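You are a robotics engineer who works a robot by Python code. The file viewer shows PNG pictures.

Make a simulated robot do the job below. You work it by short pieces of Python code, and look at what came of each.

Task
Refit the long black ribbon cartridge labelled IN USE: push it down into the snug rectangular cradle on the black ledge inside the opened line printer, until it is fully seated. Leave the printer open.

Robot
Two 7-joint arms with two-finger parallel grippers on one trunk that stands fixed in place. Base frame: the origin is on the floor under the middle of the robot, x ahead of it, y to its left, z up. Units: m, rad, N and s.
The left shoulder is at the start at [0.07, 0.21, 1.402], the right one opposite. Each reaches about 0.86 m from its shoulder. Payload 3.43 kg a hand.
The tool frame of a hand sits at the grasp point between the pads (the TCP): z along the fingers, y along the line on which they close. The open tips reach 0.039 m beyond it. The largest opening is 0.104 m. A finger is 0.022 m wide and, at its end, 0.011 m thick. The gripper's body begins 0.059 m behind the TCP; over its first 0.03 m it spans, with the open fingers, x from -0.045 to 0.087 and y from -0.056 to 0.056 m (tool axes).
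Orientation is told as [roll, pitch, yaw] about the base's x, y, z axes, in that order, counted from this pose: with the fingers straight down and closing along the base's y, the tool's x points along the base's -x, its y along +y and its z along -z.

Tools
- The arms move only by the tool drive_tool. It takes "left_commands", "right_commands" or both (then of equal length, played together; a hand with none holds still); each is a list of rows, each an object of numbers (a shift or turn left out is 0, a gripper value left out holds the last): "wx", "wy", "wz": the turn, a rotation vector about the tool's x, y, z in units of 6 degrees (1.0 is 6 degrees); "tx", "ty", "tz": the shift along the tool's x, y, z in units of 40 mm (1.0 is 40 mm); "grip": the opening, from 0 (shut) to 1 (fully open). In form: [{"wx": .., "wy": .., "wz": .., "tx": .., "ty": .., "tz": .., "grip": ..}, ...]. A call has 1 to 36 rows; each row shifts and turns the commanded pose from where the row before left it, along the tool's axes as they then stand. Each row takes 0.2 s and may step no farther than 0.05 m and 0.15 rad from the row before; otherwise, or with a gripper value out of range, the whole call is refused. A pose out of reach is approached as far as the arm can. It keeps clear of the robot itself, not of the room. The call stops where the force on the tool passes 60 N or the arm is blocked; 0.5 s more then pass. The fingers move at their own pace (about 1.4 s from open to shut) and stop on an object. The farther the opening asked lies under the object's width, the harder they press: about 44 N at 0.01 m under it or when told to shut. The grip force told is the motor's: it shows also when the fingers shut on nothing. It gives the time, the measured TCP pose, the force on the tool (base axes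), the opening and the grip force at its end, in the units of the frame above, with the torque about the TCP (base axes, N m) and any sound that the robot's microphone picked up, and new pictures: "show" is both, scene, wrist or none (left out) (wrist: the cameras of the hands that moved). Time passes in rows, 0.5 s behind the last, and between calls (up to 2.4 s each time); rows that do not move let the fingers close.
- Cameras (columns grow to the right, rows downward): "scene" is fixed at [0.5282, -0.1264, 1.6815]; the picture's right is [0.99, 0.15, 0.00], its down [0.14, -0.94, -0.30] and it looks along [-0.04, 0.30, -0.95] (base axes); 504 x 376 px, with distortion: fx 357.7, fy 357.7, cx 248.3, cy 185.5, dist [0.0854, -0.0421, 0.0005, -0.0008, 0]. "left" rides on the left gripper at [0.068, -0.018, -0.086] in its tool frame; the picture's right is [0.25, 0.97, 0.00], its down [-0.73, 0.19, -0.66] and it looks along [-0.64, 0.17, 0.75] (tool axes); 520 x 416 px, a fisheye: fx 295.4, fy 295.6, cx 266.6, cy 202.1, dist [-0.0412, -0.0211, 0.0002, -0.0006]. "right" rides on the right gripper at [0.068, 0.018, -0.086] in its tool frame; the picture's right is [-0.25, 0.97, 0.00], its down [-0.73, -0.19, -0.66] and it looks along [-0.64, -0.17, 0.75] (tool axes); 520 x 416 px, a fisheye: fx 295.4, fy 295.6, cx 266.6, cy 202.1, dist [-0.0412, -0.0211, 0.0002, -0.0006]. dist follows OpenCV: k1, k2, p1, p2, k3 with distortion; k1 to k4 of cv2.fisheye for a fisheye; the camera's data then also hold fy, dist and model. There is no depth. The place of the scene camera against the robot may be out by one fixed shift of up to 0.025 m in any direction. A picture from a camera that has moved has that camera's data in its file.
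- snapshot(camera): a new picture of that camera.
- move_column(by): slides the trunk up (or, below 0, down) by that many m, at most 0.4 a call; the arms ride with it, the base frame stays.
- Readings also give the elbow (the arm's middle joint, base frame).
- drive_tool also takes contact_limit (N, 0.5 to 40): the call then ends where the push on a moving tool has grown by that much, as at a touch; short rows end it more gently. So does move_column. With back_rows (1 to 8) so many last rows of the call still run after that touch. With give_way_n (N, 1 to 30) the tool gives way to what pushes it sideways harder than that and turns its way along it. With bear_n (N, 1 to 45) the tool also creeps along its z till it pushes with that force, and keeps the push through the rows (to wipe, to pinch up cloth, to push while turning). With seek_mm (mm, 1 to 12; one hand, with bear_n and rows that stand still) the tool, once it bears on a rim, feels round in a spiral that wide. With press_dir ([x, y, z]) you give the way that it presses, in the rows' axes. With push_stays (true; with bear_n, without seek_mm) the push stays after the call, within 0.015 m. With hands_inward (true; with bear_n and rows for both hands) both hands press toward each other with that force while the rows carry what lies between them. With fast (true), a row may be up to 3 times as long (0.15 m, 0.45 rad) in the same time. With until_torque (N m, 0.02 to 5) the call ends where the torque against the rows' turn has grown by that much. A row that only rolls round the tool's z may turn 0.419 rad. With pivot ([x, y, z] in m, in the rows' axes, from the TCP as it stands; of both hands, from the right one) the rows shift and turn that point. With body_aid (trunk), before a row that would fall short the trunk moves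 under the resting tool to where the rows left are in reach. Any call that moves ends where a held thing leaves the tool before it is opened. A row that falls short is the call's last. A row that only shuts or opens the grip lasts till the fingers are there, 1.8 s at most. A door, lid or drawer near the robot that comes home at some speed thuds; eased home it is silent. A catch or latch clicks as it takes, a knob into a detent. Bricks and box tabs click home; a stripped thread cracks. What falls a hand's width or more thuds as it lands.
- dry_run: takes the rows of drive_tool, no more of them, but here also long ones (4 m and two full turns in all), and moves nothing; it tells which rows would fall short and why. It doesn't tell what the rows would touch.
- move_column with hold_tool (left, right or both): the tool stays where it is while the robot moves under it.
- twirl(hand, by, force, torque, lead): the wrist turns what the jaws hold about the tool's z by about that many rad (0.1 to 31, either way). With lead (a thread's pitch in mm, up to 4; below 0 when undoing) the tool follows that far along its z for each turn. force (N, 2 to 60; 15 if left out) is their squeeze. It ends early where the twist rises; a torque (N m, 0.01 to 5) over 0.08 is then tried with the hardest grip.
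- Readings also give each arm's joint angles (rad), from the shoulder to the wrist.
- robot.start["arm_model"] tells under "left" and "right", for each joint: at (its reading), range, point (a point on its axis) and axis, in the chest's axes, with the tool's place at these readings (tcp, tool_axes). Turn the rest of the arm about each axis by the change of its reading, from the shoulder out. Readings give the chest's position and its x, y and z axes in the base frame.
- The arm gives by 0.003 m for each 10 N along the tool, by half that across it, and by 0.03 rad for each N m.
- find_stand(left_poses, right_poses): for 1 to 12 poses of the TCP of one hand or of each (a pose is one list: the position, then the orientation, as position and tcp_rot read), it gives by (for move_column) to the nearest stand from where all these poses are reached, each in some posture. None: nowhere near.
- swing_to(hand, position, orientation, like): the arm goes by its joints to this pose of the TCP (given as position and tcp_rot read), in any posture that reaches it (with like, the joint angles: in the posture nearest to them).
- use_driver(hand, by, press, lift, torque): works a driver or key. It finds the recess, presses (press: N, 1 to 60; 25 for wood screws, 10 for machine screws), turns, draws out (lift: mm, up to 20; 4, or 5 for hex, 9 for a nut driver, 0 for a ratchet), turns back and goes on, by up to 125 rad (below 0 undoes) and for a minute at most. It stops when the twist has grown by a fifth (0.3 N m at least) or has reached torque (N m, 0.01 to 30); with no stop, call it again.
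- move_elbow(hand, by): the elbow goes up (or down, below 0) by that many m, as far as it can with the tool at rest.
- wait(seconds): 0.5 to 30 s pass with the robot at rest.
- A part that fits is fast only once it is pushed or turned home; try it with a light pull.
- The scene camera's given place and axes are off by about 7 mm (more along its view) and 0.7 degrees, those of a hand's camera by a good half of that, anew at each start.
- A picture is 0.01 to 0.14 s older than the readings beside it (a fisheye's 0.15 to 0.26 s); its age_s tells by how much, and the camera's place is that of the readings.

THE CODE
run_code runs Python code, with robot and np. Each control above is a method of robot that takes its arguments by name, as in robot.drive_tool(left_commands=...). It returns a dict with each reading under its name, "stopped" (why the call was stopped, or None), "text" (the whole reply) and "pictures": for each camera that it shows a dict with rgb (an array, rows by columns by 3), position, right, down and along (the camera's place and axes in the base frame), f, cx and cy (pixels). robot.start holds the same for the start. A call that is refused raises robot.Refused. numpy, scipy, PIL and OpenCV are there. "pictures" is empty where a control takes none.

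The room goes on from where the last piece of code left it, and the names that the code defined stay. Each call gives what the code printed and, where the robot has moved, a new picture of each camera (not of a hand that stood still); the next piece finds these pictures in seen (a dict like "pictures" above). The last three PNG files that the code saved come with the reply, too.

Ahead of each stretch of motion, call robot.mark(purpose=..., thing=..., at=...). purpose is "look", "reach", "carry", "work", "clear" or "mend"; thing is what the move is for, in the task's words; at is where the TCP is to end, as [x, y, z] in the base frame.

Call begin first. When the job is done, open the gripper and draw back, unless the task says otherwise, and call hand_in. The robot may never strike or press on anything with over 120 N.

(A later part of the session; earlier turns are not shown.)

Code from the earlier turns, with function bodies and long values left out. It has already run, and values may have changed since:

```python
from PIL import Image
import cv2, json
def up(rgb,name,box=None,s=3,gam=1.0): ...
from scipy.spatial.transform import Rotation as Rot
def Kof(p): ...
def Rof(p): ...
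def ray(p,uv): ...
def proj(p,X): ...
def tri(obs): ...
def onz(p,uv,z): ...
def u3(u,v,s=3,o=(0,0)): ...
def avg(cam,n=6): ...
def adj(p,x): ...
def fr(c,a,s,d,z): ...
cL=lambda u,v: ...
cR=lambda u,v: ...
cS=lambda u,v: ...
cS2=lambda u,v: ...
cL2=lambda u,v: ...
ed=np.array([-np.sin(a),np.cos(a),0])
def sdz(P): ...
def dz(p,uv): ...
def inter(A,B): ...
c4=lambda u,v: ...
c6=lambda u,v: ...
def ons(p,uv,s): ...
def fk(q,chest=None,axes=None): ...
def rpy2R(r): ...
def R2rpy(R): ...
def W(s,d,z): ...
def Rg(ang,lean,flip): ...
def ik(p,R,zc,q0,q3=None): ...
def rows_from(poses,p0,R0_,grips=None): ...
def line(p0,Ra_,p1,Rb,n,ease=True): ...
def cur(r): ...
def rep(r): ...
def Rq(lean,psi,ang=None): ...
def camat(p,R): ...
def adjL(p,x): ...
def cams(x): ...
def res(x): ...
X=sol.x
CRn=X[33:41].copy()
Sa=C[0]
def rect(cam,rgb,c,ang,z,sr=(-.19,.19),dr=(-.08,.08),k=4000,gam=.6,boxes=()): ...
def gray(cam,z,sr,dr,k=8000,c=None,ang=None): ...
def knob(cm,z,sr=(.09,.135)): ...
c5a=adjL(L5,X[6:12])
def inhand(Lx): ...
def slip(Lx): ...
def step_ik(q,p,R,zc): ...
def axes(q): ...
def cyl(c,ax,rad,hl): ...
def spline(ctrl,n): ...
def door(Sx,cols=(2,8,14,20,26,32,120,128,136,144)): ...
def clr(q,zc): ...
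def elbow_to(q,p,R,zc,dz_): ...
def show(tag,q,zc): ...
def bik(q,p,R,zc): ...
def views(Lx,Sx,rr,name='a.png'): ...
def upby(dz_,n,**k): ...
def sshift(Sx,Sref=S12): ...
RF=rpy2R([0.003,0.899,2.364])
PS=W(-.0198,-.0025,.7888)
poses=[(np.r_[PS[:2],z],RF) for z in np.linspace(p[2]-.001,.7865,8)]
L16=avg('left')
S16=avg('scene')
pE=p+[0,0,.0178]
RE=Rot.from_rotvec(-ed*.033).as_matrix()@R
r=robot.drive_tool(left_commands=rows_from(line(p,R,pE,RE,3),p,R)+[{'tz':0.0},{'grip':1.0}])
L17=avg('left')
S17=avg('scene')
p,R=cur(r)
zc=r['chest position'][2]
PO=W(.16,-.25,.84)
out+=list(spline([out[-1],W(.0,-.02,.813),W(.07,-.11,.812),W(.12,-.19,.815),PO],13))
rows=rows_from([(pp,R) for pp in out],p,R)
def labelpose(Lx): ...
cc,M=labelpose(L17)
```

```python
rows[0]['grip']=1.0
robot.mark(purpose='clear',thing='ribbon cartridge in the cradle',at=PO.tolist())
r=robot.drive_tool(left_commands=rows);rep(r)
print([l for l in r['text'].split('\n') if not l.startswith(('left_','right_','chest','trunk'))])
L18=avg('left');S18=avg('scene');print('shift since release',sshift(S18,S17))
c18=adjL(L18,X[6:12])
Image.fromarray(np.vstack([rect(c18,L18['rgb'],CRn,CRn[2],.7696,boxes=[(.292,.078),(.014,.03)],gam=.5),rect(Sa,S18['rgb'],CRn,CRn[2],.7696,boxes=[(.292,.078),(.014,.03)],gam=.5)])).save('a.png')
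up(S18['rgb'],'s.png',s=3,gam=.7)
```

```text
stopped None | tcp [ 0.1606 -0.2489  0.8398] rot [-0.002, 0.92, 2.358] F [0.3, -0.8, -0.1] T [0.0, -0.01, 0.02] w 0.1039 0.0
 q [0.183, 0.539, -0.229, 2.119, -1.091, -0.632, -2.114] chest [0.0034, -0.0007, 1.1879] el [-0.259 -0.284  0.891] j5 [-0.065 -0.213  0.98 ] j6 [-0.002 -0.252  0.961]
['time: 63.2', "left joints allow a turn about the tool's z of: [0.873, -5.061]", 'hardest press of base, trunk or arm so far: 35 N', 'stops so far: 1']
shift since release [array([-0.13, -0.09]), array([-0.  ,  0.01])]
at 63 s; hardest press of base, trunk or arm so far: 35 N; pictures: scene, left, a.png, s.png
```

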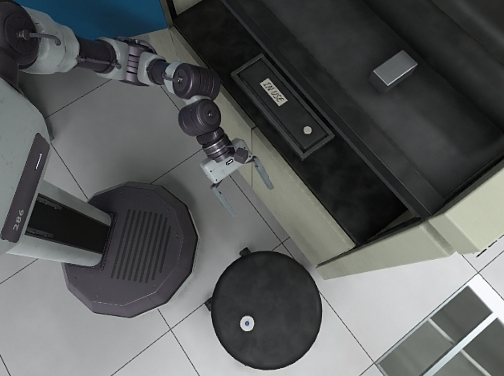

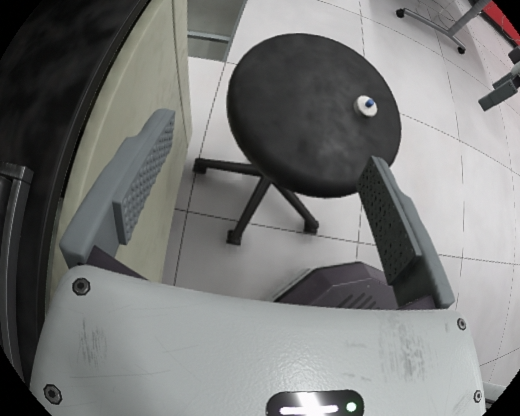

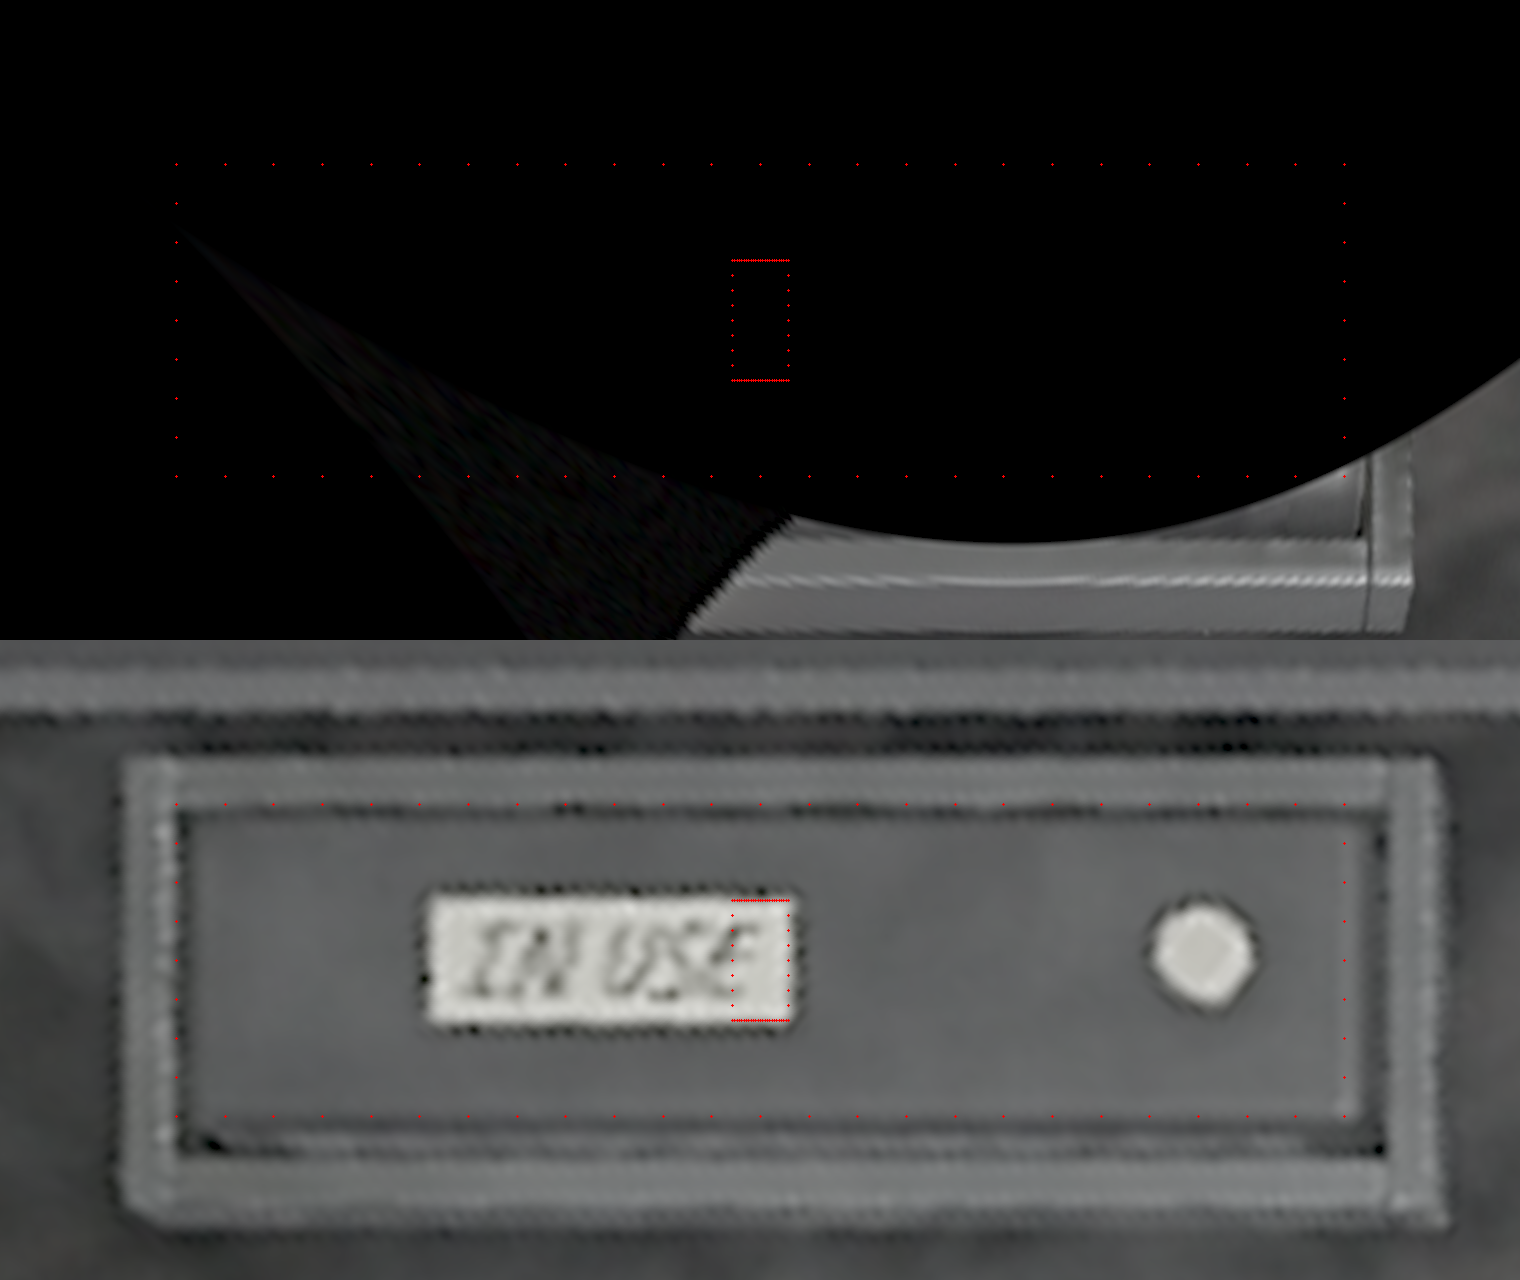

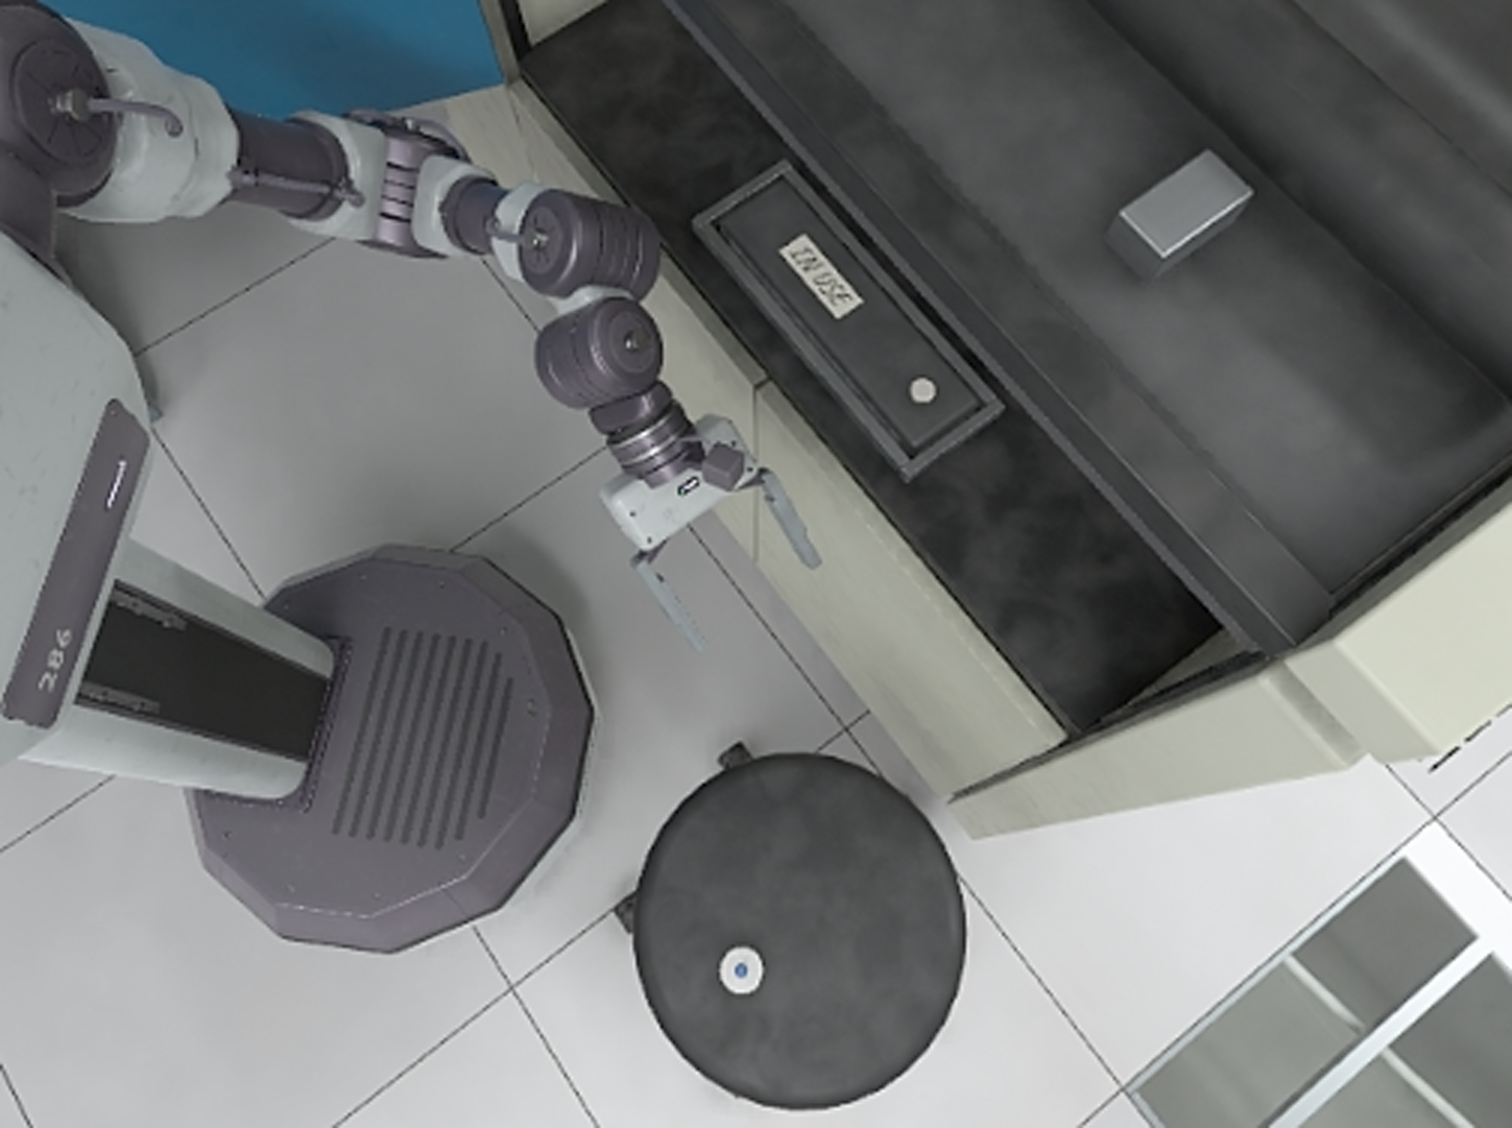

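Request:
hand_in()

```text
Handed in.
```

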